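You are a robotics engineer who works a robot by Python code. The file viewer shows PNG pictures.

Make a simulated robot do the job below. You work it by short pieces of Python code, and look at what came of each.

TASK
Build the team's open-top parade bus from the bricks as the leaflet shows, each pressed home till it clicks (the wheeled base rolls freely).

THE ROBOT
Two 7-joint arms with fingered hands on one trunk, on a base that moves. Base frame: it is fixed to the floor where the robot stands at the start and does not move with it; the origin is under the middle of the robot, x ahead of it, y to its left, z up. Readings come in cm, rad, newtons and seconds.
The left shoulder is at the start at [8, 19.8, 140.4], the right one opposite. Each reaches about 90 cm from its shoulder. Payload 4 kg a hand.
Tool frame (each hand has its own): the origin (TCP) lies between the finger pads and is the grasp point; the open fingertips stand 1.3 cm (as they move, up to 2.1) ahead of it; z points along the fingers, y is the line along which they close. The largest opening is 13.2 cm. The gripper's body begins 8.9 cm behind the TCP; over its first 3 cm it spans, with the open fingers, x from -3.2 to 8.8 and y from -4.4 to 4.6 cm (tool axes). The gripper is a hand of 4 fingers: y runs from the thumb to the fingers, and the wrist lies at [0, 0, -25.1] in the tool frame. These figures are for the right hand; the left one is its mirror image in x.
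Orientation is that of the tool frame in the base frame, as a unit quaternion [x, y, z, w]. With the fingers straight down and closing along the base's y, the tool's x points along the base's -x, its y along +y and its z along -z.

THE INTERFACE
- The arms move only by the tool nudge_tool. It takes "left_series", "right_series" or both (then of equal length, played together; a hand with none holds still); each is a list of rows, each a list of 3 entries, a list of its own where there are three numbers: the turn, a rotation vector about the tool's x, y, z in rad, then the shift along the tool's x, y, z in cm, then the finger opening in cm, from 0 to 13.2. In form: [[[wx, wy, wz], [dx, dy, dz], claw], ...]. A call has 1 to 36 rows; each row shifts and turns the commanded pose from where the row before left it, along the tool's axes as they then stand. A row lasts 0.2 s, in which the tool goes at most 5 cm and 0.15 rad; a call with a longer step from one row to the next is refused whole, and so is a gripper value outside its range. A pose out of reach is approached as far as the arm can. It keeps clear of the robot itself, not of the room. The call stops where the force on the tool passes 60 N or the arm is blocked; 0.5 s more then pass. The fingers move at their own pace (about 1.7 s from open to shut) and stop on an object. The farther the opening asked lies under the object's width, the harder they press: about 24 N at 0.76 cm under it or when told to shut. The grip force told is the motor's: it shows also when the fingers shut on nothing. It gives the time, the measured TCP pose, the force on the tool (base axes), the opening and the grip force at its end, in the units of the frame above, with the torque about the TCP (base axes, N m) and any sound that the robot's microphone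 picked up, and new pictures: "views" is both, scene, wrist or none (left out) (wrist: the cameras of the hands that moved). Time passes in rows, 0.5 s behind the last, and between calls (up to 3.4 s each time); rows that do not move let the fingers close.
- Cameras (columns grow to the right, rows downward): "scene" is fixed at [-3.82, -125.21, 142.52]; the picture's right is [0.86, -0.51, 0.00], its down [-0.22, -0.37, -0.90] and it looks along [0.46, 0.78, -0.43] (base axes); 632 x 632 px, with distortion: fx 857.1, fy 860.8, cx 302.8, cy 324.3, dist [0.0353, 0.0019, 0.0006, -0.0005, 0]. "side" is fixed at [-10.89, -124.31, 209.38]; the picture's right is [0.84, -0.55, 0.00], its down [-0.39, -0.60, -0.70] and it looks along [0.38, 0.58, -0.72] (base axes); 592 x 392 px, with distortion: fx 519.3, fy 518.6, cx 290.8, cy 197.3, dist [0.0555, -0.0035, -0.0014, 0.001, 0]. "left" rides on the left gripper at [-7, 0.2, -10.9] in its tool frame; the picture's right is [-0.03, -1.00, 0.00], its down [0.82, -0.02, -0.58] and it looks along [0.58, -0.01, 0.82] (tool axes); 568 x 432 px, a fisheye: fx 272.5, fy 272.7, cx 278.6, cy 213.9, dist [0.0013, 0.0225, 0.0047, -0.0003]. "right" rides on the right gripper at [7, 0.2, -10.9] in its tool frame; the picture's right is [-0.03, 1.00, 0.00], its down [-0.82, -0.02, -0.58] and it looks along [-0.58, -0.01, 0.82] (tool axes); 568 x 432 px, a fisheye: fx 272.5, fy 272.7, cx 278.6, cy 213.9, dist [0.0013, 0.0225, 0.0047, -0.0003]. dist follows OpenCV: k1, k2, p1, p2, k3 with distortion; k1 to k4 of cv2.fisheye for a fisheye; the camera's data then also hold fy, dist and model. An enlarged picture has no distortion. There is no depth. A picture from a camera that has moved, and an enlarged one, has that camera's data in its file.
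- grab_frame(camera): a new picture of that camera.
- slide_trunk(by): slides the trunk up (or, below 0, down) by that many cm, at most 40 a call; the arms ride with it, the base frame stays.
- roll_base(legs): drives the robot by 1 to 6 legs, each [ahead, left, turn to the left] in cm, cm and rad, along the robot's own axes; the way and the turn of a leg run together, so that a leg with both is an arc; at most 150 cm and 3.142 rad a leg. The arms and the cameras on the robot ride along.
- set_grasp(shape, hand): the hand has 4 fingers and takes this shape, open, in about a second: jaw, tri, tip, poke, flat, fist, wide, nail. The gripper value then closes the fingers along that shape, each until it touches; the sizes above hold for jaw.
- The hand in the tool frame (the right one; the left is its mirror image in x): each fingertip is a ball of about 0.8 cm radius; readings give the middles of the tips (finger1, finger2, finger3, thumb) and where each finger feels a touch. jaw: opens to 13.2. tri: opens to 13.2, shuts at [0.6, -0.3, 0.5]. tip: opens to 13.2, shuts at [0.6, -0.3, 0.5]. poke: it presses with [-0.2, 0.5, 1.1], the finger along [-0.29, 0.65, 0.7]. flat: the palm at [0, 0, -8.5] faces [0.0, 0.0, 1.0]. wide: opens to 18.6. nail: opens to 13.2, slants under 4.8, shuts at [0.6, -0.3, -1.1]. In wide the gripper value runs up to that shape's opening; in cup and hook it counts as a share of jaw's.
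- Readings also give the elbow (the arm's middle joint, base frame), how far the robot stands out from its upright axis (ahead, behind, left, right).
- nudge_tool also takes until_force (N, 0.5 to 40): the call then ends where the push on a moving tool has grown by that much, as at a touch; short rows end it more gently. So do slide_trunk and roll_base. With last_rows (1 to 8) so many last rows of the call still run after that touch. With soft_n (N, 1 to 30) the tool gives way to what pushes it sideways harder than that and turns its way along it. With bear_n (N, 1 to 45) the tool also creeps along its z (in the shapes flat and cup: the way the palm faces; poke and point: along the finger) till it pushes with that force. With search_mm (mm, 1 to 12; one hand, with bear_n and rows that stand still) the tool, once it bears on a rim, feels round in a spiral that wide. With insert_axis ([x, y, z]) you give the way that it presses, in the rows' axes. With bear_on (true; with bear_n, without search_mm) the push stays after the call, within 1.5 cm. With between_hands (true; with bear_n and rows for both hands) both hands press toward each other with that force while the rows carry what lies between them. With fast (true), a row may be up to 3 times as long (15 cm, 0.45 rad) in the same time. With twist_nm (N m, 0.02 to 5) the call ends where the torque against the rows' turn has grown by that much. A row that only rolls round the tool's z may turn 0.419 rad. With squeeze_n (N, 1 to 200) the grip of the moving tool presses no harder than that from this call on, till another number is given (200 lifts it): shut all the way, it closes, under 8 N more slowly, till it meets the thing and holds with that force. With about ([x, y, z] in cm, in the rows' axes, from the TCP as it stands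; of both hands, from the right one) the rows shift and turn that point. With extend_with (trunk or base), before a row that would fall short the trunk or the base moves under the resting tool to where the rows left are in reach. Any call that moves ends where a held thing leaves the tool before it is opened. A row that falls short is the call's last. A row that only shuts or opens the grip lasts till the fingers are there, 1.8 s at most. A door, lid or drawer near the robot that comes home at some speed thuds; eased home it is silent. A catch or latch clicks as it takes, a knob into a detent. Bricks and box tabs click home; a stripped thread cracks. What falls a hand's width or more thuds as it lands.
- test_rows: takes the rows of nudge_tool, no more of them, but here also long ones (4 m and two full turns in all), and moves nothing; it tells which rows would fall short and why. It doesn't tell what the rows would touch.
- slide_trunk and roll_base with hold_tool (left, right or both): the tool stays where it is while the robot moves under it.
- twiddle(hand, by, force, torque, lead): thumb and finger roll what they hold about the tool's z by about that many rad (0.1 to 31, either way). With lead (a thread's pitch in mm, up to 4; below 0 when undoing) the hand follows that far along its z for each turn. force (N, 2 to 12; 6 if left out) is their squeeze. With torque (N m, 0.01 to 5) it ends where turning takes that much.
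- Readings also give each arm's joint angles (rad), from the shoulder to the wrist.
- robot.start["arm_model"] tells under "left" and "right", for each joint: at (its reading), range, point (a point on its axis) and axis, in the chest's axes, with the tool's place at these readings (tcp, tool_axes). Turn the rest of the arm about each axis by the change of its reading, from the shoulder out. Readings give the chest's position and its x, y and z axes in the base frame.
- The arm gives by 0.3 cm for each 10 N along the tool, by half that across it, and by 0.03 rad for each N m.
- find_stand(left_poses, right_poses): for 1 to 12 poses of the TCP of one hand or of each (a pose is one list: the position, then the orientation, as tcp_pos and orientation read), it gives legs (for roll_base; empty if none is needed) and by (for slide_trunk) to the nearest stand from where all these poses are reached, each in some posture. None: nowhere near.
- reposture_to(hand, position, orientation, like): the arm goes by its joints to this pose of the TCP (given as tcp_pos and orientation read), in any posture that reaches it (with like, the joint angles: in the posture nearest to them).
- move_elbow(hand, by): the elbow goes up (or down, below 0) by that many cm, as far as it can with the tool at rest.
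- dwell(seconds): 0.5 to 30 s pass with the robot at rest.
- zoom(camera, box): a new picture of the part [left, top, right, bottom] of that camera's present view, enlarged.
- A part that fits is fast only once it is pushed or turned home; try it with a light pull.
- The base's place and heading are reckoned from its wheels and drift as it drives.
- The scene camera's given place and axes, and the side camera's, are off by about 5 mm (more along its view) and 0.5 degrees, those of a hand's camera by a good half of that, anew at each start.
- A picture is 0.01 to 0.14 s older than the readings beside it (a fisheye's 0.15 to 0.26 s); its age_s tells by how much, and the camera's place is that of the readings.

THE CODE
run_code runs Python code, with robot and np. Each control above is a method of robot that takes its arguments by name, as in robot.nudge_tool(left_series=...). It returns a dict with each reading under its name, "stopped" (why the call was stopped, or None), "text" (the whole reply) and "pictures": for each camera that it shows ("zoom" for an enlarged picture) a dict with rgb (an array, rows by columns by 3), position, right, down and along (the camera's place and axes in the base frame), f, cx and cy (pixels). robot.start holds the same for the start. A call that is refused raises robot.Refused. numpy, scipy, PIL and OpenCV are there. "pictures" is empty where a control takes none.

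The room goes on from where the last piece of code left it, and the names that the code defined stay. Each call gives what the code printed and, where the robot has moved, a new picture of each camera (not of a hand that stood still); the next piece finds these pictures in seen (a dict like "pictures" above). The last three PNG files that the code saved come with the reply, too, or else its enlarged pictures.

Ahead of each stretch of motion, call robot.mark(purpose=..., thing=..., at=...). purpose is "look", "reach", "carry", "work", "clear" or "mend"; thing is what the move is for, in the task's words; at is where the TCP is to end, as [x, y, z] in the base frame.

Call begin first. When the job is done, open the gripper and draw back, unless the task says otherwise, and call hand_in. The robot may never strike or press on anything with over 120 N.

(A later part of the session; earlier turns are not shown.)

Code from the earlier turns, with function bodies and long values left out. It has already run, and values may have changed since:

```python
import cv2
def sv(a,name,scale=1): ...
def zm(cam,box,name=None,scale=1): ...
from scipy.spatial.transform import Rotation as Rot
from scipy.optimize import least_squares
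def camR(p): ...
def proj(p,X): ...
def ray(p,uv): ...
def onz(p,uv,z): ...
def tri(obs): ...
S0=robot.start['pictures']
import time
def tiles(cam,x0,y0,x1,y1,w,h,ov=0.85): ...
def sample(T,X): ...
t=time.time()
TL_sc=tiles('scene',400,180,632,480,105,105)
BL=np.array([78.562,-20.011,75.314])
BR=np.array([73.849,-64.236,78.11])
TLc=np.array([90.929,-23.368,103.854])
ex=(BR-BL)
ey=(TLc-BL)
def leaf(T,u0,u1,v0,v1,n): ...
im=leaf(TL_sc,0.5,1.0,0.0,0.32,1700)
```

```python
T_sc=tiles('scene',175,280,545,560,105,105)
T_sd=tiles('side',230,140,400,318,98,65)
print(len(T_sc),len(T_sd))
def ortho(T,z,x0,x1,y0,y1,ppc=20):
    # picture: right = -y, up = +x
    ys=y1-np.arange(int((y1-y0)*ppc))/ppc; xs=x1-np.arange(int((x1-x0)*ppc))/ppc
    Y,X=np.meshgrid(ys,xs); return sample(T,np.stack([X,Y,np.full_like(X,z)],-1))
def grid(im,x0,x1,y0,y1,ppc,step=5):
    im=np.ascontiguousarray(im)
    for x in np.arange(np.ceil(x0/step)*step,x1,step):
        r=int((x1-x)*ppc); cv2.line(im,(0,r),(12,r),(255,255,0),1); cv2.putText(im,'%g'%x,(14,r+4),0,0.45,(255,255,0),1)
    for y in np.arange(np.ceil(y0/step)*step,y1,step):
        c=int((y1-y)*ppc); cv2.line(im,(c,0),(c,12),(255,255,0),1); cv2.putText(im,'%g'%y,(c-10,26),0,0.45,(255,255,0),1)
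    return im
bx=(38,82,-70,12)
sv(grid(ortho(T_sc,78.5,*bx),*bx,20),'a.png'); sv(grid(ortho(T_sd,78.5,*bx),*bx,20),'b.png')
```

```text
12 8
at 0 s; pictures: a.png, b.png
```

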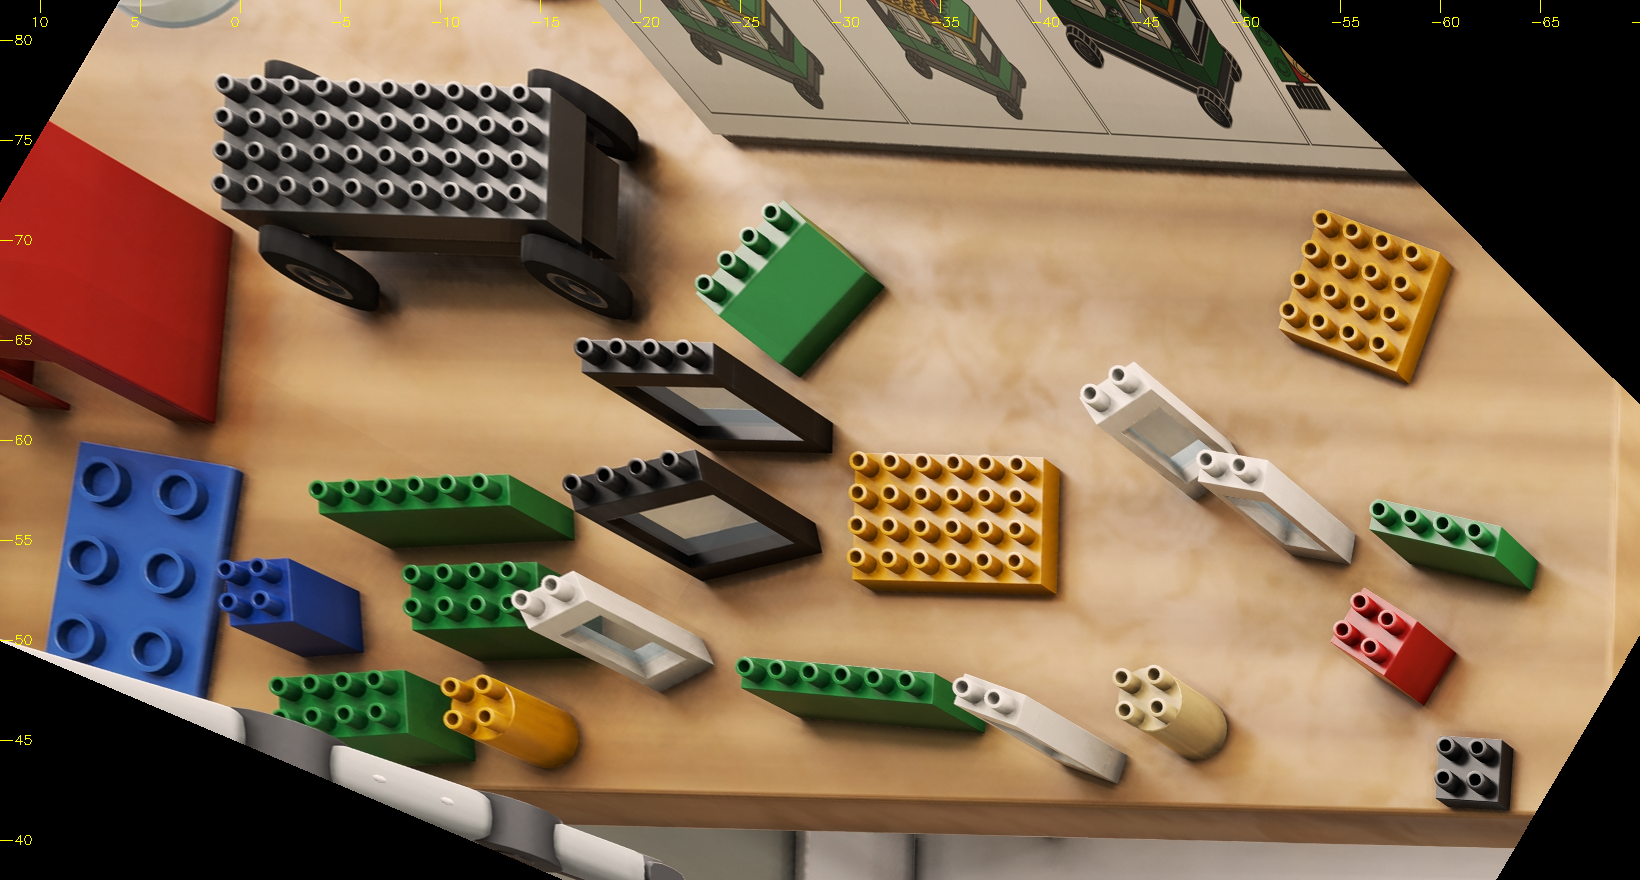

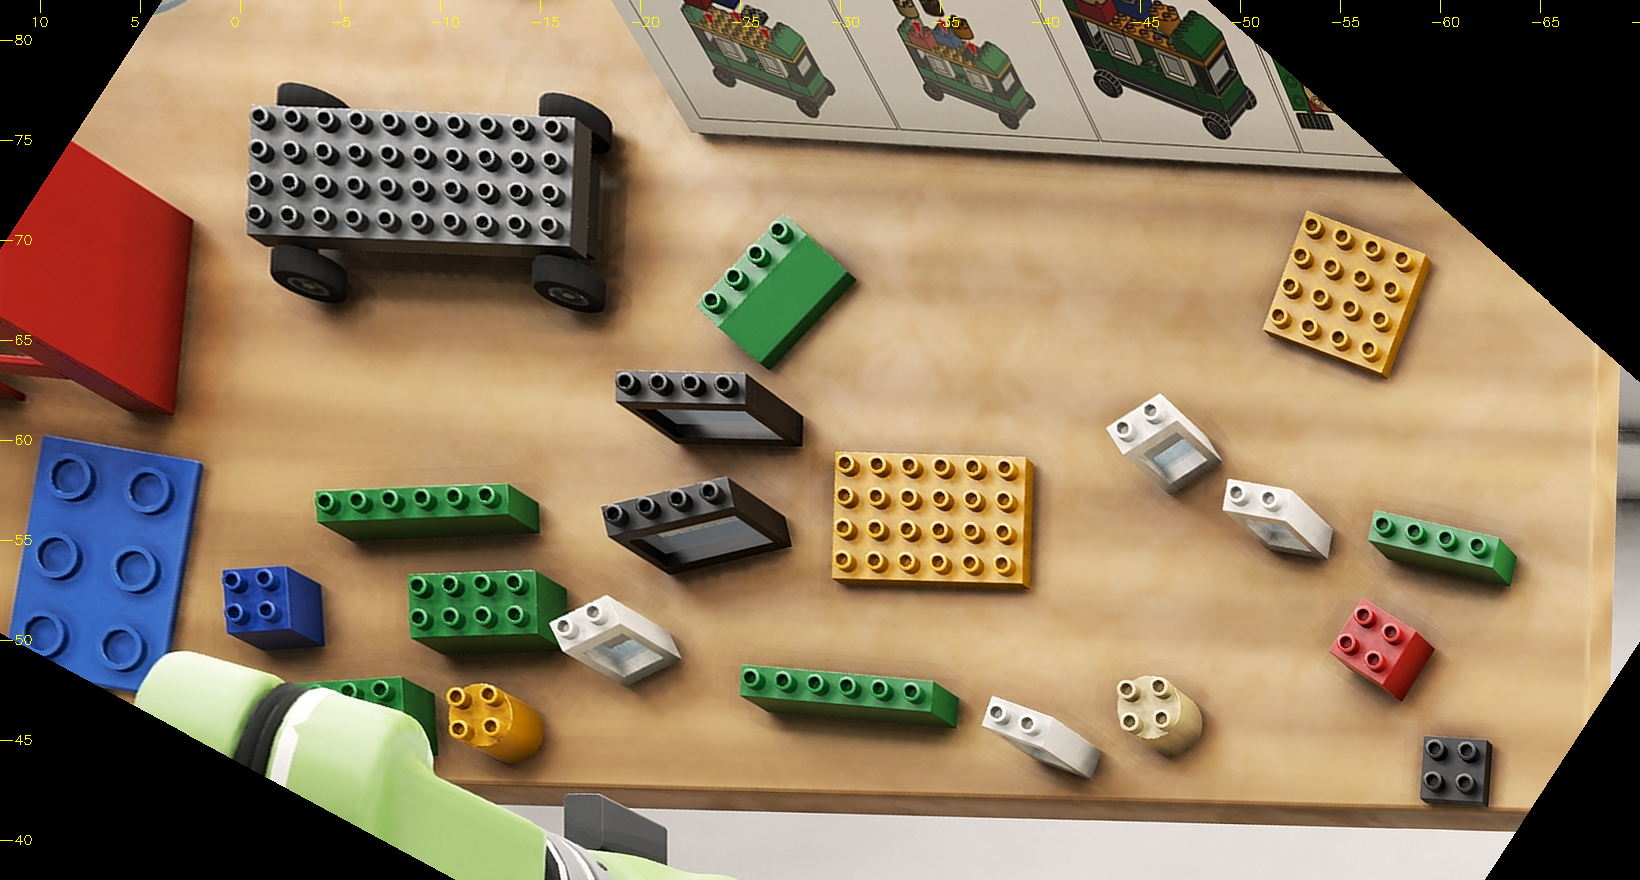

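```python
P=1.6
# name: (nx,ny,kind, [(i,j,side px,scene px)...])
raw={
'base':(10,4,'base',[(0,3,(260,117),(223,82)),(9,3,(553,127),(519,92)),(0,0,(257,214),(220,184)),(9,0,(550,225),(516,194))]),
'slope':(4,2,'brick',[(0,1,(712,301),(704,284)),(3,1,(781,230),(771,212))]),
'bw1':(4,1,'win',[(0,0,(625,381),(583,347)),(3,0,(724,383),(683,348))]),
'bw2':(4,1,'win',[(0,0,(614,513),(572,483)),(3,0,(709,491),(669,459))]),
'p46':(6,4,'plate',[(0,3,(845,464),(858,460)),(5,0,(1005,564),(1015,561))]),
'p44':(4,4,'plate',[(0,3,(1311,225),(1322,218)),(3,0,(1369,349),(1378,344))]),
'wa':(2,1,'win',[(0,0,(1123,429),(1090,393)),(1,0,(1150,411),(1118,375))]),
'wb':(2,1,'win',[(0,0,(1236,494),(1206,460)),(1,0,(1269,498),(1239,465))]),
'g14':(4,1,'brick',[(0,0,(1382,524),(1379,509)),(3,0,(1477,545),(1474,530))]),
'red':(2,2,'brick',[(0,1,(1363,615),(1359,601)),(1,0,(1374,660),(1369,646))]),
'blk':(2,2,'plate',[(0,1,(1434,748),(1445,745)),(1,0,(1465,782),(1475,779))]),
'tan':(2,2,'brick',[(0,1,(1126,689),(1121,677)),(1,0,(1161,718),(1157,706))]),
'wc':(2,1,'win',[(0,0,(996,712),(962,687)),(1,0,(1027,723),(993,698))]),
'g16b':(6,1,'brick',[(0,0,(750,677),(744,665)),(5,0,(911,691),(905,679))]),
'wd':(2,1,'win',[(0,0,(565,627),(521,600)),(1,0,(594,611),(550,584))]),
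'org':(2,2,'brick',[(0,1,(456,696),(450,686)),(1,0,(491,724),(485,716))]),
'g24a':(4,2,'brick',[(0,1,(419,584),(412,573)),(2,0,(484,614),(477,603))]),
'g16a':(6,1,'brick',[(0,0,(325,501),(318,489)),(5,0,(487,495),(479,482))]),
'blue':(2,2,'brick',[(0,1,(232,579),(226,568)),(1,0,(266,610),(260,599))]),
'g24b':(4,2,'brick',[(0,1,None,(278,686)),(3,0,None,(377,712)),(3,1,(381,689),None)]),
}
names=list(raw)
def sl(n,i,j): return np.array([(i-(raw[n][0]-1)/2)*P,(j-(raw[n][1]-1)/2)*P])
def R2(a): return np.array([[np.cos(a),-np.sin(a)],[np.sin(a),np.cos(a)]])
def o2w(px): return np.array([82-px[1]/20,12-px[0]/20,78.5])
CAMP={c:np.array(S0[c]['position'],float) for c in S0}; CAMR={c:camR(S0[c]) for c in S0}
# observation: (cam, part, i, j, unit ray in nominal base frame)
def nray(c,X): d=X-CAMP[c]; return d/np.linalg.norm(d)
obs0=[]
for n in names:
    for i,j,a,b in raw[n][3]:
        if a: obs0.append(('side',n,i,j,nray('side',o2w(a))))
        if b: obs0.append(('scene',n,i,j,nray('scene',o2w(b))))
cams=['scene','side','left','right']
pose={}
for n in names:
    L=[(sl(n,i,j),o2w(a or b)[:2]) for i,j,a,b in raw[n][3]]
    dl=L[1][0]-L[0][0]; dw=L[1][1]-L[0][1]; yaw=np.arctan2(dw[1],dw[0])-np.arctan2(dl[1],dl[0])
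    pose[n]=np.r_[L[0][1]-R2(yaw)@L[0][0],yaw]
H0=dict(plate=1.04,brick=2.32,win=4.24,base=3.7)
def unpack(x):
    C={c:x[6*k:6*k+6] for k,c in enumerate(cams)}; zt=x[24]; H=dict(plate=x[25],brick=x[26],win=x[27],base=x[28]); s=x[29]
    ps={n:x[30+3*k:33+3*k] for k,n in enumerate(names)}; return C,zt,H,s,ps
def studW(n,i,j,zt,H,s,ps): return np.r_[ps[n][:2]+R2(ps[n][2])@sl(n,i,j)*s,zt+H[raw[n][2]]]
def BA(obs,x0,sig=0.02):
    def res(x):
        C,zt,H,s,ps=unpack(x); r=[]
        RC={c:Rot.from_rotvec(C[c][3:]).as_matrix() for c in cams}
        for c,n,i,j,d in obs:
            v=studW(n,i,j,zt,H,s,ps)-CAMP[c]-C[c][:3]; dd=RC[c]@d
            r.append((v-dd*(v@dd))/sig)
        for c in cams:
            k=1 if c in('scene','side') else .55
            r+= [C[c][:3]/(0.5*k),C[c][3:]/(0.007*k)]
        r.append([(H['plate']-1.04)/.3,(H['brick']-2.32)/.05,(H['win']-4.24)/.3,(s-1)/.003])
        return np.concatenate(r)
    o=least_squares(res,x0,loss='soft_l1',f_scale=2); return o.x,res(o.x)[:3*len(obs)].reshape(-1,3)*sig
x0=np.r_[np.zeros(24),76,1.04,2.32,4.24,3.7,1,np.concatenate([pose[n] for n in names])]
x1,r=BA(obs0,x0,0.05)
C,zt,H,s,ps=unpack(x1); print(C,zt,H,s,np.sqrt((r**2).sum(1)).mean())
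for n in names: print(n,ps[n][:2],np.degrees(ps[n][2]).round(1))
```

```text
{'scene': array([ 0.08 ,  0.237, -0.085,  0.007,  0.005,  0.001]), 'side': array([-0.08 , -0.237,  0.085,  0.002,  0.002, -0.001]), 'left': array([-0.,  0., -0., -0., -0.,  0.]), 'right': array([ 0., -0.,  0.,  0., -0.,  0.])} 77.96241965904748 {'plate': np.float64(1.0786699852844033), 'brick': np.float64(2.3192245528432984), 'win': np.float64(4.229324831933371), 'base': np.float64(3.624584784648147)} 0.9996415994367612 0.018809012019823185
base [ 71.378 -10.926] -92.3
slope [ 66.952 -27.21 ] -44.1
bw1 [ 60.692 -24.583] -91.1
bw2 [ 54.869 -23.938] -77.0
p46 [ 55.874 -34.58 ] -91.4
p44 [ 67.118 -55.325] -110.6
wa [ 58.812 -47.075] -57.3
wb [ 55.098 -52.706] -97.9
g14 [ 54.165 -60.381] -102.7
red [ 49.108 -57.337] -121.8
blk [ 43.314 -60.732] -93.1
tan [ 45.873 -46.233] -84.2
wc [ 44.35  -40.954] -109.7
g16b [ 46.877 -30.757] -95.2
wd [ 49.178 -19.894] -61.6
org [ 45.589 -13.093] -84.6
g24a [ 51.108 -12.813] -88.2
g16a [56.078 -9.777] -87.9
blue [51.341 -2.007] -87.4
g24b [45.696 -6.172] -86.3
at 0 s; pictures: none, as the robot has not moved
```

```python
T_l=[zm('left',b) for b in ([330,0,430,100],[410,0,510,100],[470,30,568,128])]
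T_r=[zm('right',b) for b in ([165,220,265,330],[235,220,335,330],[310,220,410,335])]
def corr(p,dp,rv):
    q=dict(p); R=Rot.from_rotvec(rv).as_matrix(); M=camR(p)
    q['position']=np.asarray(p['position'])+dp
    q['right'],q['down'],q['along']=R@M[0],R@M[1],R@M[2]; return q
TT={'scene':T_sc,'side':T_sd,'left':T_l,'right':T_r}
def patch(T,Xc,half=0.9,ppc=50,R=np.eye(3)):
    n=int(2*half*ppc)+1; a=np.linspace(-half,half,n); U,V=np.meshgrid(a,a)
    X=Xc+U[...,None]*R[:,0]+V[...,None]*R[:,1]
    best=None;bm=-1e9
    for p in T:
        if (Xc-p['position'])@p['along']<=0: continue
        uv=proj(p,Xc)[0]; Hh,W=p['rgb'].shape[:2]; m=min(uv[0],W-uv[0],uv[1],Hh-uv[1])
        if m>bm: bm=m;best=p
    if bm<5: return None,None
    return sample([best],X),best
rows=[]
for c in cams:
    Tc=[corr(p,C[c][:3],C[c][3:]) for p in TT[c]]; row=[]
    for n,i,j in [('base',4,1),('g16a',2,0),('p46',2,2),('wc',0,0),('bw2',1,0),('blue',0,0),('red',0,0),('tan',0,0)]:
        im,_=patch(Tc,studW(n,i,j,zt,H,s,ps),1.6,50)
        if im is None: im=np.zeros((161,161,3),np.uint8)
        im=im.copy(); cv2.circle(im,(80,80),1,(255,0,0),-1); row.append(im)
    rows.append(np.hstack(row))
sv(np.vstack(rows),'a.png',1.3)
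```

```text
at 0 s; pictures: a.png
```

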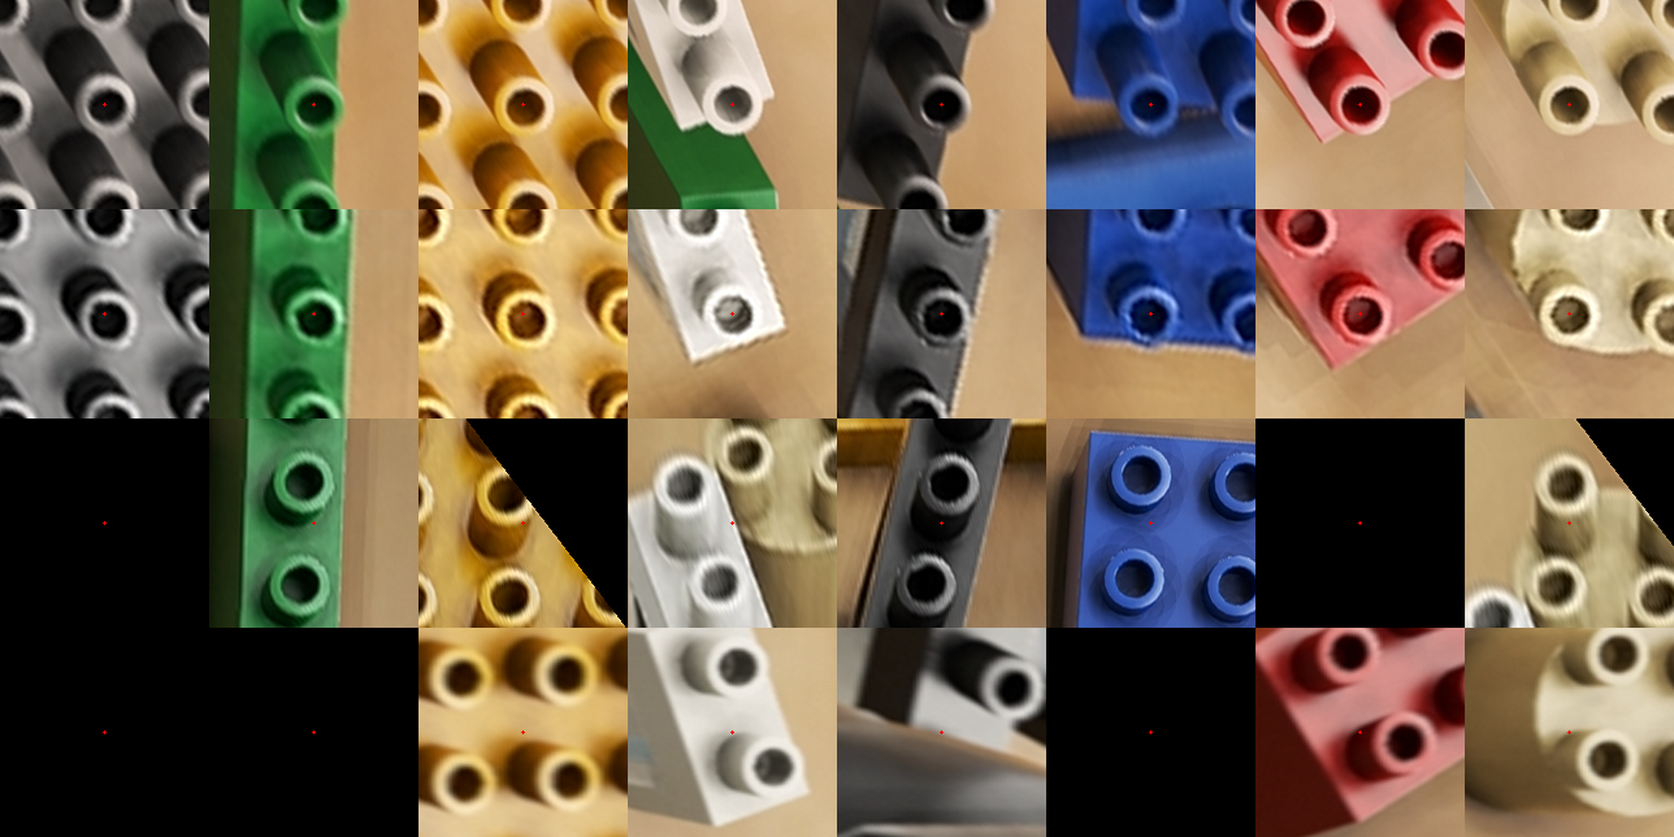

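```python
from scipy.ndimage import gaussian_filter, map_coordinates
from scipy.signal import fftconvolve
PPC=50
def ringk(r,w=0.025):
    a=np.arange(-32,33)/PPC; U,V=np.meshgrid(a,a); rr=np.hypot(U,V)+1e-9
    g=np.exp(-0.5*((rr-r)/w)**2); g/=g.sum(); return g*U/rr,g*V/rr
KI=ringk(0.285); KO=ringk(0.46)
def ringscore(im):
    g=np.log(im.astype(float).max(2)*0.5+im.astype(float).mean(2)*0.5+12); g=gaussian_filter(g,1.2)
    gy,gx=np.gradient(g); m=np.hypot(gx,gy); w=1/(m+0.02); gx=gx*w; gy=gy*w
    f=lambda K:fftconvolve(gx,K[0][::-1,::-1],'same')+fftconvolve(gy,K[1][::-1,::-1],'same')
    return f(KI)-0.35*f(KO)
def findstud(T,Xc,rad=0.3,R=np.eye(3)):
    half=round(rad+0.7,1); im,p=patch(T,Xc,half,PPC,R)
    if im is None: return None
    sc_=ringscore(im); n=im.shape[0]; a=np.linspace(-half,half,n); U,V=np.meshgrid(a,a)
    s2=np.where(np.hypot(U,V)<=rad,sc_,-9); r,c=np.unravel_index(s2.argmax(),s2.shape)
    if np.hypot(a[c],a[r])>rad-0.03: return None
    d=lambda l,m,h:0.5*(l-h)/(l-2*m+h-1e-12)
    du=d(sc_[r,c-1],sc_[r,c],sc_[r,c+1]); dv=d(sc_[r-1,c],sc_[r,c],sc_[r+1,c])
    X=Xc+R[:,0]*(a[c]+du/PPC)+R[:,1]*(a[r]+dv/PPC)
    return X,float(sc_[r,c]),p
def studs_of(n): return [(i,j) for i in range(raw[n][0]) for j in range(raw[n][1]) if not(n=='slope' and j==0)]
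def collect(x,off={},rad=0.3,thr=0.45):
    C,zt,H,s,ps=unpack(x); obs=[]; 
    for c in cams:
        Tc=[corr(p,C[c][:3],C[c][3:]) for p in TT[c]]; Ri=Rot.from_rotvec(-C[c][3:]).as_matrix(); k=0
        for n in names:
            for i,j in studs_of(n):
                f=findstud(Tc,studW(n,i,j,zt,H,s,ps)+np.array(off.get(c,[0,0,0])),rad if c not in off else 0.45)
                if f is None or f[1]<thr: continue
                d=f[0]-f[2]['position']; obs.append((c,n,i,j,Ri@d/np.linalg.norm(d))); k+=1
        print(c,k,end='; ')
    return obs
ob=collect(x1,{'left':[-0.15,-0.62,0],'right':[0.65,0.45,0]})
x2,r=BA(ob,x1,0.02)
def rep(x,ob,r):
    C,zt,H,s,ps=unpack(x); print('\n',C,zt,H,s); e=np.sqrt((r**2).sum(1))
    for c in cams:
        m=np.array([o[0]==c for o in ob]); print(c,np.median(e[m]).round(4),(e[m]>0.08).sum())
rep(x2,ob,r)
ob=collect(x2,rad=0.2); x3,r=BA(ob,x2,0.02); rep(x3,ob,r)
C,zt,H,s,ps=unpack(x3)
for n in names: print(n,ps[n][:2],np.degrees(ps[n][2]).round(1))
```

```text
scene 151; side 146; left 44; right 66; 
 {'scene': array([ 0.05 ,  0.389,  0.155,  0.007,  0.003, -0.001]), 'side': array([-0.329, -0.156, -0.17 ,  0.003, -0.001, -0.003]), 'left': array([ 0.004,  0.472,  0.386, -0.003, -0.009,  0.002]), 'right': array([ 0.077, -0.655, -0.379,  0.003, -0.005, -0.002])} 78.529355077005 {'plate': np.float64(1.0478657388626178), 'brick': np.float64(2.3201789529266117), 'win': np.float64(4.225698844002848), 'base': np.float64(3.5878666283649943)} 0.9935819103178987
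scene 0.0046 0
side 0.0057 0
left 0.0148 9
right 0.0045 0
scene 151; side 146; left 40; right 77; 
 {'scene': array([-0.017,  0.326,  0.131,  0.007,  0.003, -0.001]), 'side': array([-0.562, -0.242, -0.201,  0.004, -0.003, -0.003]), 'left': array([ 0.089,  0.588,  0.463, -0.002, -0.006,  0.003]), 'right': array([ 0.066, -0.667, -0.421,  0.004, -0.006, -0.   ])} 78.47241572232211 {'plate': np.float64(1.0391763466075656), 'brick': np.float64(2.320301920496685), 'win': np.float64(4.229955253533064), 'base': np.float64(3.5898518732403586)} 0.9952726573075744
scene 0.005 0
side 0.0065 0
left 0.0156 1
right 0.0052 0
base [ 71.63  -10.956] -92.5
slope [ 67.148 -27.261] -43.8
bw1 [ 60.821 -24.708] -91.6
bw2 [ 55.013 -24.069] -77.1
p46 [ 56.059 -34.602] -91.8
p44 [ 67.232 -55.381] -110.5
wa [ 58.918 -47.191] -57.4
wb [ 55.186 -52.811] -100.1
g14 [ 54.212 -60.475] -102.8
red [ 49.172 -57.441] -122.3
blk [ 43.393 -60.792] -94.0
tan [ 45.953 -46.364] -84.9
wc [ 44.445 -41.111] -109.9
g16b [ 46.963 -30.915] -95.1
wd [ 49.335 -20.025] -64.2
org [ 45.733 -13.267] -86.0
g24a [ 51.234 -12.894] -88.4
g16a [56.275 -9.877] -88.0
blue [51.521 -2.161] -86.2
g24b [45.915 -6.317] -86.8
at 0 s; pictures: none, as the robot has not moved
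```

```python
ob=collect(x1,{'left':[-0.25,0.92,0],'right':[0.65,0.45,0]})
x2,r=BA(ob,x1,0.02); rep(x2,ob,r)
ob=collect(x2,rad=0.2); x3,r=BA(ob,x2,0.01); rep(x3,ob,r)
C,zt,H,s,ps=unpack(x3)
for n in names: print(n,ps[n][:2],np.degrees(ps[n][2]).round(1))
```

```text
scene 151; side 146; left 65; right 66; 
 {'scene': array([0.093, 0.502, 0.144, 0.008, 0.003, 0.002]), 'side': array([-0.329, -0.151,  0.124,  0.004, -0.001,  0.   ]), 'left': array([ 0.136, -0.043,  0.339, -0.002, -0.004,  0.   ]), 'right': array([-0.066, -0.048, -0.498,  0.004, -0.005,  0.002])} 78.22666831920704 {'plate': np.float64(1.042157284861138), 'brick': np.float64(2.3198492103019377), 'win': np.float64(4.2432717600979935), 'base': np.float64(3.5969682631814166)} 0.9994067525516784
scene 0.0045 0
side 0.0057 0
left 0.0042 0
right 0.0038 0
scene 151; side 146; left 66; right 77; 
 {'scene': array([0.103, 0.548, 0.143, 0.008, 0.003, 0.002]), 'side': array([-0.323, -0.107,  0.081,  0.004, -0.001,  0.   ]), 'left': array([ 0.124, -0.067,  0.353, -0.002, -0.004,  0.   ]), 'right': array([-0.059, -0.047, -0.487,  0.004, -0.005,  0.002])} 78.2602016501377 {'plate': np.float64(1.043017330703069), 'brick': np.float64(2.3198899795767463), 'win': np.float64(4.240945167987925), 'base': np.float64(3.5971081307506965)} 0.9988097920911378
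scene 0.0041 0
side 0.0062 0
left 0.004 0
right 0.004 0
base [ 71.563 -10.088] -92.3
slope [ 67.12  -26.464] -43.7
bw1 [ 60.771 -23.92 ] -91.5
bw2 [ 54.942 -23.291] -76.9
p46 [ 56.018 -33.863] -91.7
p44 [ 67.285 -54.686] -110.4
wa [ 58.932 -46.487] -57.3
wb [ 55.209 -52.137] -100.0
g14 [ 54.255 -59.831] -102.7
red [ 49.193 -56.799] -122.1
blk [ 43.401 -60.182] -93.8
tan [ 45.931 -45.686] -84.7
wc [ 44.402 -40.418] -109.7
g16b [ 46.912 -30.169] -95.0
wd [ 49.24 -19.24] -63.9
org [ 45.595 -12.459] -85.5
g24a [ 51.123 -12.069] -88.3
g16a [56.168 -9.034] -87.9
blue [51.375 -1.295] -86.0
g24b [45.765 -5.467] -86.6
at 0 s; pictures: none, as the robot has not moved
```

```python
AM=robot.start['arm_model']
def fk(h,q,all_=False):
    m=AM[h]; R=np.eye(3); t=np.zeros(3); pts=[]; axs=[]
    for k in range(7):
        a=np.array(m['axis'][k]); a=a/np.linalg.norm(a); p=np.array(m['point'][k])
        pts.append(R@p+t); axs.append(R@a)
        Rk=Rot.from_rotvec(a*(q[k]-m['at'][k])).as_matrix(); t=R@(p-Rk@p)+t; R=R@Rk
    Rt=R@np.array(m['tool_axes']).T; pt=R@np.array(m['tcp'])+t
    return (pt,Rt,np.array(pts),np.array(axs)) if all_ else (pt,Rt)
def ik(h,p,R,q0,it=60):
    rg=np.array(AM[h]['range']); q=np.array(q0,float); mid=rg.mean(1); hw=(rg[:,1]-rg[:,0])/2
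    for _ in range(it):
        pt,Rt,pts,axs=fk(h,q,True)
        e=np.r_[(p-pt)/30,Rot.from_matrix(R@Rt.T).as_rotvec()]
        J=np.vstack([np.cross(axs,pt-pts).T/30,axs.T]); Ji=J.T@np.linalg.inv(J@J.T+1e-4*np.eye(6))
        u=(q-mid)/hw; dq=Ji@e+(np.eye(7)-Ji@J)@(-0.3*u**3/hw)
        dq*=min(1,0.3/np.abs(dq).max()); q=np.clip(q+dq,rg[:,0],rg[:,1])
        if np.abs(dq).max()<2e-3: break
    pt,Rt,pts,axs=fk(h,q,True)
    return q,np.linalg.norm(p-pt)+30*np.linalg.norm(Rot.from_matrix(R@Rt.T).as_rotvec()),np.minimum(q-rg[:,0],rg[:,1]-q),pts
def Rdown(psi):  # psi=0: start orientation; positive = turned to the left seen from above
    return Rot.from_euler('z',psi).as_matrix()@np.diag([-1.,1,-1])
qR=np.array(robot.start['right_joint angles']); qL=np.array(robot.start['left_joint angles'])
for st in [(15,-10,135),(18,-8,135),(15,-8,130),(20,-10,138)]:
    print('stand',st); ch=np.array(st,float)
    for nm,p in [('rear',[72,-3,84]),('rear hi',[72,-3,97]),('front',[71,-17,84]),('g24b',[45.8,-5.5,80]),('g16b',[47,-30,80]),('wc',[44,-40,82]),('blk',[43.4,-60,80]),('p44',[67,-55,80])]:
        out=[]
        for d in (-1,1):
            q=ik('right',np.array(p)-ch,Rdown(0),qR)[0]
            for a in np.radians([0,45*d,90*d,135*d]):
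                q,e,mg,pts=ik('right',np.array(p)-ch,Rdown(a),q)
                if abs(a)<0.01 and d==1 or abs(abs(a)-np.pi/2)<0.01: out.append('%4d: e%.1f m%.2f(j%d) elb z%.0f'%(np.degrees(a),e,mg.min(),mg.argmin()+1,pts[3][2]+ch[2]))
        print('  %-8s'%nm,' | '.join(out))
```

```text
stand (15, -10, 135)
  rear      -90: e0.0 m0.63(j4) elb z114 |    0: e0.0 m0.63(j4) elb z114 |   90: e0.0 m0.62(j3) elb z114
  rear hi   -90: e0.0 m0.56(j6) elb z118 |    0: e0.0 m0.55(j6) elb z118 |   90: e0.0 m0.49(j6) elb z117
  front     -90: e0.0 m0.70(j4) elb z111 |    0: e0.0 m0.71(j4) elb z111 |   90: e0.0 m0.80(j6) elb z110
  g24b      -90: e0.0 m0.68(j2) elb z106 |    0: e0.0 m0.70(j2) elb z106 |   90: e0.0 m0.75(j6) elb z105
  g16b      -90: e0.0 m0.58(j2) elb z104 |    0: e0.0 m0.59(j2) elb z104 |   90: e0.0 m0.62(j7) elb z103
  wc        -90: e0.0 m0.52(j2) elb z104 |    0: e0.0 m0.54(j2) elb z104 |   90: e0.0 m0.24(j7) elb z103
  blk       -90: e0.0 m0.73(j3) elb z107 |    0: e0.0 m0.80(j3) elb z106 |   90: e9.4 m0.00(j7) elb z102
  p44       -90: e0.0 m0.73(j4) elb z110 |    0: e0.0 m0.75(j4) elb z110 |   90: e1.4 m0.00(j7) elb z109
stand (18, -8, 135)
  rear      -90: e0.0 m0.71(j4) elb z111 |    0: e0.0 m0.72(j4) elb z111 |   90: e0.0 m0.78(j3) elb z110
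  rear hi   -90: e0.0 m0.50(j6) elb z117 |    0: e0.0 m0.49(j6) elb z117 |   90: e0.0 m0.44(j6) elb z116
  front     -90: e0.0 m0.73(j4) elb z110 |    0: e0.0 m0.74(j4) elb z110 |   90: e0.0 m0.76(j6) elb z109
  g24b      -90: e0.0 m0.62(j2) elb z105 |    0: e0.0 m0.66(j2) elb z105 |   90: e0.0 m0.69(j6) elb z103
  g16b      -90: e0.0 m0.52(j2) elb z104 |    0: e0.0 m0.52(j2) elb z104 |   90: e0.0 m0.50(j7) elb z104
  wc        -90: e0.0 m0.49(j2) elb z105 |    0: e0.0 m0.51(j2) elb z104 |   90: e0.0 m0.09(j7) elb z104
  blk       -90: e0.0 m0.73(j3) elb z107 |    0: e0.0 m0.79(j1) elb z106 |   90: e12.3 m0.00(j7) elb z102
  p44       -90: e0.0 m0.74(j4) elb z109 |    0: e0.0 m0.77(j4) elb z109 |   90: e2.5 m0.00(j7) elb z108
stand (15, -8, 130)
  rear      -90: e0.0 m0.67(j4) elb z109 |    0: e0.0 m0.68(j4) elb z109 |   90: e0.0 m0.73(j6) elb z108
  rear hi   -90: e0.0 m0.40(j6) elb z115 |    0: e0.0 m0.39(j6) elb z115 |   90: e0.0 m0.34(j6) elb z115
  front     -90: e0.0 m0.68(j4) elb z108 |    0: e0.0 m0.69(j4) elb z108 |   90: e0.0 m0.62(j6) elb z106
  g24b      -90: e0.0 m0.60(j2) elb z102 |    0: e0.0 m0.59(j6) elb z101 |   90: e0.0 m0.52(j6) elb z100
  g16b      -90: e0.0 m0.46(j2) elb z101 |    0: e0.0 m0.47(j2) elb z100 |   90: e0.0 m0.43(j6) elb z99
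  wc        -90: e0.0 m0.43(j2) elb z101 |    0: e0.0 m0.44(j2) elb z101 |   90: e0.0 m0.31(j6) elb z99
  blk       -90: e0.0 m0.64(j3) elb z103 |    0: e0.0 m0.66(j6) elb z103 |   90: e4.6 m0.00(j7) elb z98
  p44       -90: e0.0 m0.71(j4) elb z107 |    0: e0.0 m0.73(j4) elb z106 |   90: e0.0 m0.02(j7) elb z105
stand (20, -10, 138)
  rear      -90: e0.0 m0.72(j4) elb z113 |    0: e0.0 m0.73(j4) elb z113 |   90: e0.0 m0.74(j3) elb z113
  rear hi   -90: e0.0 m0.59(j6) elb z118 |    0: e0.0 m0.58(j6) elb z118 |   90: e0.0 m0.53(j6) elb z117
  front     -90: e0.0 m0.75(j4) elb z112 |    0: e0.0 m0.76(j4) elb z112 |   90: e0.0 m0.81(j7) elb z111
  g24b      -90: e0.0 m0.69(j2) elb z107 |    0: e0.0 m0.73(j2) elb z107 |   90: e0.0 m0.80(j2) elb z106
  g16b      -90: e0.0 m0.52(j2) elb z107 |    0: e0.0 m0.52(j2) elb z107 |   90: e0.0 m0.50(j7) elb z107
  wc        -90: e0.0 m0.49(j2) elb z108 |    0: e0.0 m0.49(j2) elb z108 |   90: e0.0 m0.00(j7) elb z107
  blk       -90: e0.0 m0.77(j2) elb z108 |    0: e0.0 m0.77(j1) elb z107 |   90: e15.4 m0.00(j7) elb z105
  p44       -90: e0.0 m0.77(j4) elb z111 |    0: e0.0 m0.80(j4) elb z111 |   90: e3.1 m0.00(j7) elb z109
at 0 s; pictures: none, as the robot has not moved
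```

```python
def qd(psi): return list(Rot.from_matrix(Rdown(np.radians(psi))).as_quat())
ch=np.array([21,-9,140.4])
for nm,p,a in [('rear',[72,-3,83],-2),('rear',[72,-3,87],-182),('rear hi',[72,-3,100],-2),('front',[71,-17,83],-2),('g24b',[45.8,-5.5,80],-87),('g16b',[47,-30,80],-95),('wc',[44.4,-40.4,82],-110),('blk',[43.4,-60,80],-94),('p44',[67,-55,80],-110),('blue',[51,-1,80],-86)]:
    q=qR
    for f in np.linspace(0,1,4): q,e,mg,pts=ik('right',np.array(p)-ch,Rdown(np.radians(a*f)),q)
    print(nm,round(e,2),mg.min().round(2),mg.argmin()+1,pts[3]+ch)
robot.mark(purpose='reach',thing='green 2x4 brick',at=[43.8,-53.9,99.8])
r=robot.roll_base(legs=[[21,-9,0]])
print(r['text'])
```

```text
rear 0.0 0.73 4 [ 46.205 -18.389 114.583]
rear 0.0 0.26 7 [ 45.89  -18.571 116.594]
rear hi 0.0 0.53 6 [ 45.924 -18.557 120.461]
front 0.0 0.78 4 [ 41.812 -25.118 113.222]
g24b 0.0 0.75 2 [ 27.831 -30.198 108.505]
g16b 0.0 0.52 2 [ 16.711 -27.828 109.821]
wc 0.0 0.53 2 [ 19.965 -21.945 109.656]
blk 0.0 0.73 1 [ 30.718 -32.616 110.884]
p44 0.0 0.77 4 [ 42.485 -38.081 112.668]
blue 0.0 0.8 2 [ 32.273 -24.491 111.594]
t: 2.4
left_tcp_pos: [59.02, -1.89, 99.89]
left_orientation: [0.003, 1.0, 0.001, -0.001]
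left_contact_force: [0.1, -0.5, 1.1]
left_torque: [0.02, -0.01, 0.0]
left_gripper_width: 13.18
left_grasp_force: 0.1
left_shape: jaw
left_fingertips: [[-1.79, 7.43, 0.5], [1.82, 7.35, 0.52], [1.77, -7.41, 0.52], [-1.86, -7.32, 0.5]]
left_joint angles: [-0.384, -0.607, 1.244, 1.375, 1.993, 2.7, -2.335]
left_elbow: [31.84, 9.61, 115.08]
right_tcp_pos: [43.59, -54.18, 99.64]
right_orientation: [0.003, 1.0, 0.001, -0.003]
right_contact_force: [0.0, -0.7, 1.1]
right_torque: [0.03, 0.02, -0.03]
right_gripper_width: 13.2
right_grasp_force: 0.1
right_shape: jaw
right_fingertips: [[1.83, 7.38, 0.48], [-1.84, 7.41, 0.49], [-1.78, -7.4, 0.57], [1.76, -7.44, 0.48]]
right_joint angles: [1.037, -1.014, 1.66, 1.194, 0.862, -2.334, -1.745]
right_elbow: [27.89, -27.62, 120.5]
trunk travel left (down, up): [-81.3, 2.7]
robot x, y, heading: [20.56, -9.16, -0.0]
stands out: [47.8, 27.5, 30.4, 53.2]
chest position: [21.03, -9.32, 140.35]
chest axes: [[1.0, -0.0053, -0.0026], [0.0053, 1.0, 0.0014], [0.0026, -0.0014, 1.0]]
at 2 s; pictures: scene, right, left, side
```

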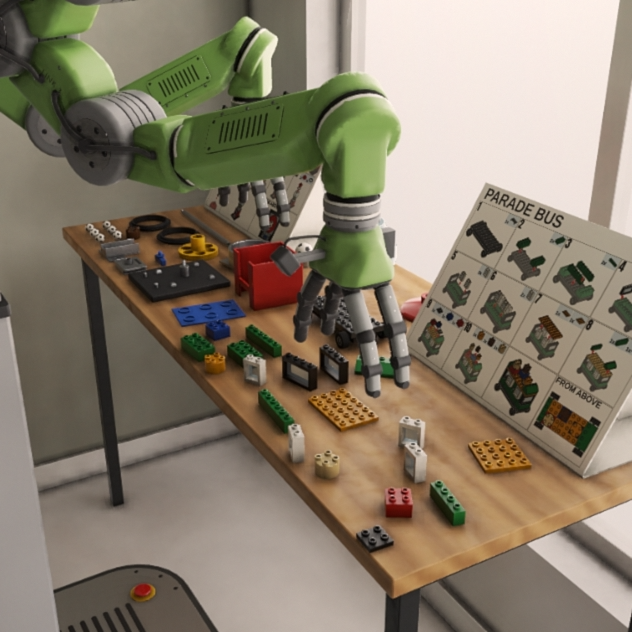

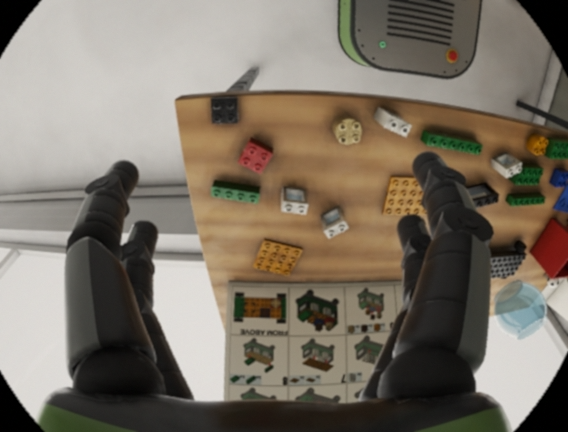

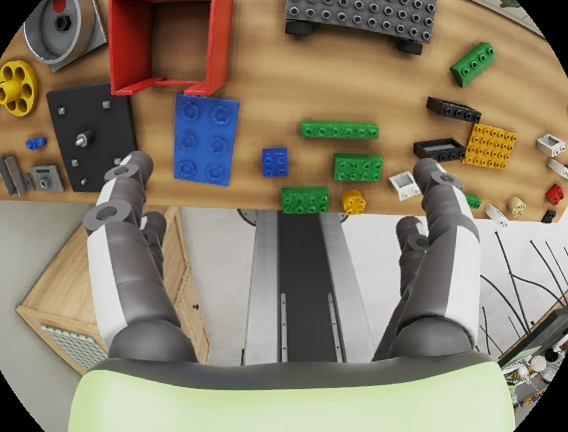

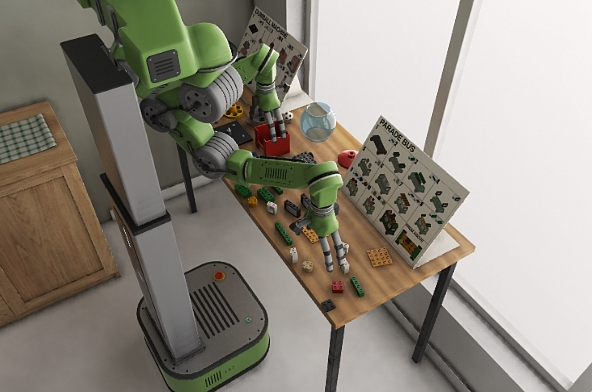

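```python
cur=r
a=zm('scene',[85,190,190,295],'a.png',1.6)
b=zm('left',[90,0,250,110],'b.png',1.5)
print(robot.dwell.__doc__ if hasattr(robot.dwell,'__doc__') else '')
```

```text
None
at 2 s; pictures: a.png, b.png
```

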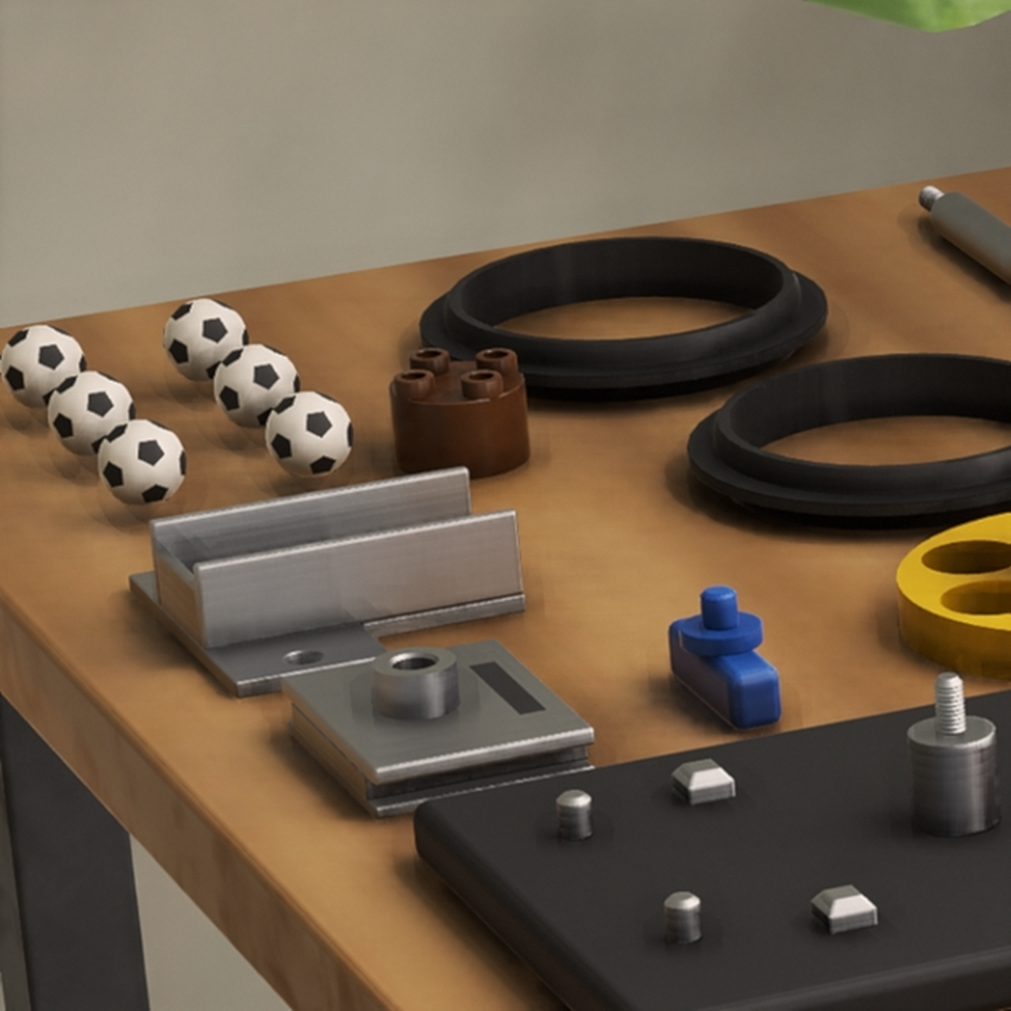

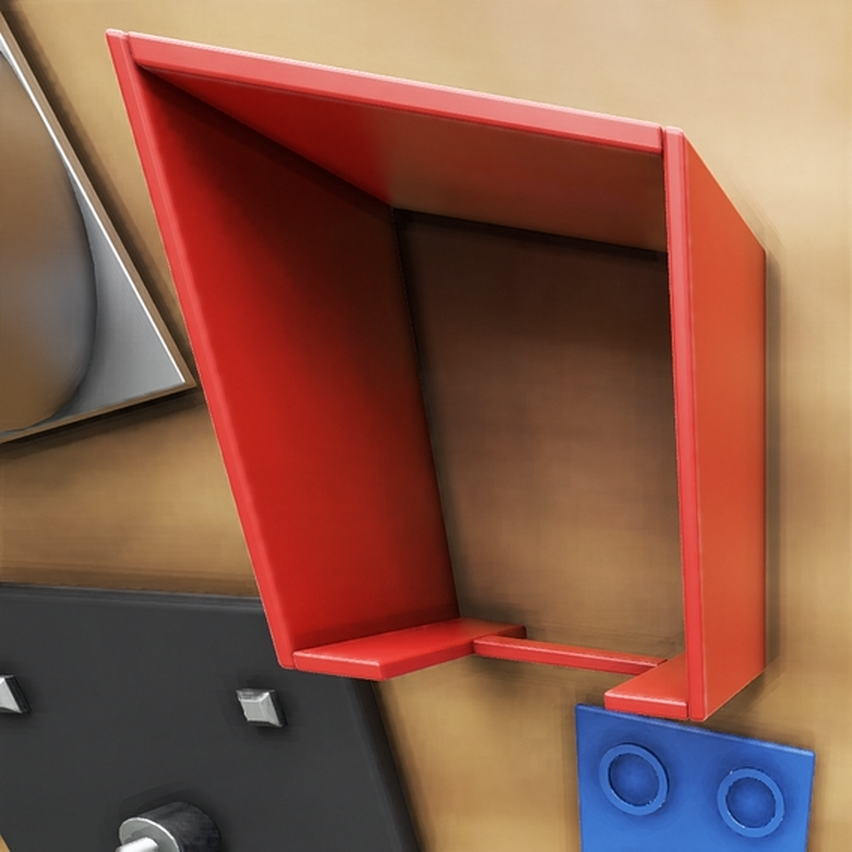

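```python
g=robot.grab_frame(camera='right'); print(g.keys()); print(g['text'])
print({k:v for k,v in g['pictures']['right'].items() if k!='rgb'})
print({k:v for k,v in r['pictures']['scene'].items() if k!='rgb'})
print({k:v for k,v in seen['right'].items() if k!='rgb'})
print({k:v for k,v in seen['left'].items() if k!='rgb'})
# nominal mounts in the tool frame
MOUNT={}
for h in('left','right'):
    Rt=Rot.from_quat(robot.start[h+'_orientation']).as_matrix(); pt=np.array(robot.start[h+'_tcp_pos'])
    MOUNT[h]=(Rt.T@(CAMP[h]-pt),CAMR[h]@Rt); print(h,MOUNT[h])
    Rt=Rot.from_quat(r[h+'_orientation']).as_matrix(); pt=np.array(r[h+'_tcp_pos'])
    print(Rt.T@(seen[h]['position']-pt),camR(seen[h])@Rt)
```

```text
dict_keys(['stopped', 'text', 'taken', 'pictures'])
taken
{'position': array([ 36.46, -53.99, 110.65]), 'right': array([0.029, 1.   , 0.003]), 'down': array([ 0.818, -0.025,  0.575]), 'along': array([ 0.575, -0.015, -0.818]), 'f': 272.5, 'cx': 278.6, 'cy': 213.9, 'fy': 272.7, 'dist': array([ 0.001,  0.022,  0.005, -0.   ]), 'model': 'fisheye', 'age_s': 0.236}
{'position': array([  -3.82, -125.21,  142.52]), 'right': array([ 0.86, -0.51,  0.  ]), 'down': array([-0.217, -0.366, -0.905]), 'along': array([ 0.461,  0.779, -0.425]), 'f': 857.1, 'cx': 302.8, 'cy': 324.3, 'fy': 860.8, 'dist': array([ 0.035,  0.002,  0.001, -0.001,  0.   ]), 'model': 'radial', 'age_s': 0.037}
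{'position': array([ 36.46, -53.99, 110.65]), 'right': array([0.029, 1.   , 0.003]), 'down': array([ 0.818, -0.025,  0.575]), 'along': array([ 0.575, -0.015, -0.818]), 'f': 272.5, 'cx': 278.6, 'cy': 213.9, 'fy': 272.7, 'dist': array([ 0.001,  0.022,  0.005, -0.   ]), 'model': 'fisheye', 'age_s': 0.236}
{'position': array([ 65.89,  -1.62, 110.73]), 'right': array([ 0.02 , -1.   , -0.002]), 'down': array([-0.814, -0.017,  0.581]), 'along': array([-0.581, -0.01 , -0.814]), 'f': 272.5, 'cx': 278.6, 'cy': 213.9, 'fy': 272.7, 'dist': array([ 0.001,  0.022,  0.005, -0.   ]), 'model': 'fisheye', 'age_s': 0.164}
left (array([ -7.02,   0.39, -10.82]), array([[-0.025, -1.   ,  0.   ],
       [ 0.816, -0.021, -0.577],
       [ 0.577, -0.014,  0.817]]))
[ -6.846   0.333 -10.853] [[-0.026 -1.     0.   ]
 [ 0.815 -0.021 -0.579]
 [ 0.579 -0.015  0.815]]
right (array([  6.98 ,   0.136, -10.92 ]), array([[-0.026,  1.   , -0.001],
       [-0.817, -0.021, -0.576],
       [-0.576, -0.014,  0.817]]))
[  7.197   0.169 -10.967] [[-0.023  1.    -0.001]
 [-0.814 -0.019 -0.58 ]
 [-0.58  -0.013  0.814]]
at 2 s; pictures: none, as the robot has not moved
```

```python
ZT=zt; HT=dict(plate=1.04,brick=2.32,win=4.24,base=3.6)
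FIX={c:(C[c][:3].copy(),C[c][3:].copy()) for c in('scene','side')}
pose={n:ps[n].copy() for n in names}
def stud3(n): return np.array([np.r_[pose[n][:2]+R2(pose[n][2])@sl(n,i,j),ZT+HT[raw[n][2]]] for i,j in studs_of(n)])
def handcorr(h,main):
    # mount correction found at the start, carried along with the hand
    M=camR(main).T@CAMR[h]   # rotation start->now
    return M@C[h][:3],M@C[h][3:]
def zoom_at(cam,main,X,size):
    uv=proj(main,X); u,v=uv.mean(0); Hh,W=main['rgb'].shape[:2]
    w=size; h=size if cam!='side' else int(size*392/592)
    l=int(np.clip(u-w/2,0,W-w)); t=int(np.clip(v-h/2,0,Hh-h))
    return zm(cam,[l,t,l+w,t+h])
def shiftsearch(T,X,rad=0.7,R=np.eye(3)):
    half=round(rad+0.7,1); acc=0;k=0
    for x in X:
        im,p=patch(T,x,half,PPC,R)
        if im is None: continue
        acc=acc+np.maximum(ringscore(im),0)**2;k+=1
    if k==0: return np.zeros(3),0
    a=np.linspace(-half,half,acc.shape[0]);U,V=np.meshgrid(a,a); acc=np.where(np.hypot(U,V)<=rad,acc,0)
    r,c=np.unravel_index(acc.argmax(),acc.shape); return R[:,0]*a[c]+R[:,1]*a[r],acc.max()/k
def locate_cam(h,T,main,X,dp,rv,rad=0.7):
    Tc=[corr(p,dp,rv) for p in T]; sh,sc_=shiftsearch(Tc,X[::max(1,len(X)//25)],rad); dp=dp-sh; dp0,rv0=dp.copy(),rv.copy()
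    for rad in(0.35,0.2):
        Tc=[corr(p,dp,rv) for p in T]; Ri=Rot.from_rotvec(-rv).as_matrix(); D=[];XX=[]
        for x in X:
            f=findstud(Tc,x,rad)
            if f and f[1]>0.5: d=f[0]-f[2]['position']; D.append(Ri@d/np.linalg.norm(d)); XX.append(x)
        D=np.array(D);XX=np.array(XX)
        def res(z):
            v=XX-main['position']-z[:3]; dd=D@Rot.from_rotvec(z[3:]).as_matrix().T
            return np.r_[((v-dd*(v*dd).sum(1)[:,None])/0.01).ravel(),(z[:3]-dp0)/0.5,(z[3:]-rv0)/0.01]
        o=least_squares(res,np.r_[dp,rv],loss='soft_l1'); dp,rv=o.x[:3],o.x[3:]
    e=np.linalg.norm(res(o.x)[:-6].reshape(-1,3),axis=1)*0.01
    return dp,rv,len(D),np.median(e)
ALL=np.vstack([stud3(n) for n in names])
mR=robot.grab_frame(camera='right')['pictures']['right']; mL=robot.grab_frame(camera='left')['pictures']['left']
TR=[zm('right',b) for b in([200,85,310,195],[230,180,340,290],[310,100,420,210],[400,110,510,220])]
TLf=[zm('left',b) for b in([270,0,370,100],[350,0,450,100],[255,115,355,215],[330,110,430,210],[420,70,520,170])]
for h,T,m in(('right',TR,mR),('left',TLf,mL)):
    dp,rv=handcorr(h,m); o=locate_cam(h,T,m,ALL,dp,rv); print(h,'pred',dp,rv,'found',o)
    if h=='right': oR=o
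    else: oL=o
# brown brick
Tb=[corr(a,*FIX['scene'])]
print(onz(Tb[0],np.array([[412,379],[481,378],[497,356],[429,355]])/1.6,ZT+2.32))
```

```text
right pred [-0.059 -0.046 -0.487] [ 0.004 -0.005  0.002] found (array([-0.434,  0.256, -0.389]), array([ 0.001, -0.005,  0.   ]), 58, np.float64(0.00515798786379295))
left pred [ 0.125 -0.068  0.353] [-0.002 -0.004  0.   ] found (array([-0.124,  0.279,  0.371]), array([-0.003, -0.006,  0.003]), 94, np.float64(0.004817390164989564))
[[55.788 55.038 80.58 ]
 [57.196 54.256 80.58 ]
 [58.094 55.601 80.58 ]
 [56.748 56.518 80.58 ]]
at 2 s; pictures: 079_zoom.png, 080_zoom.png, 081_zoom.png
```

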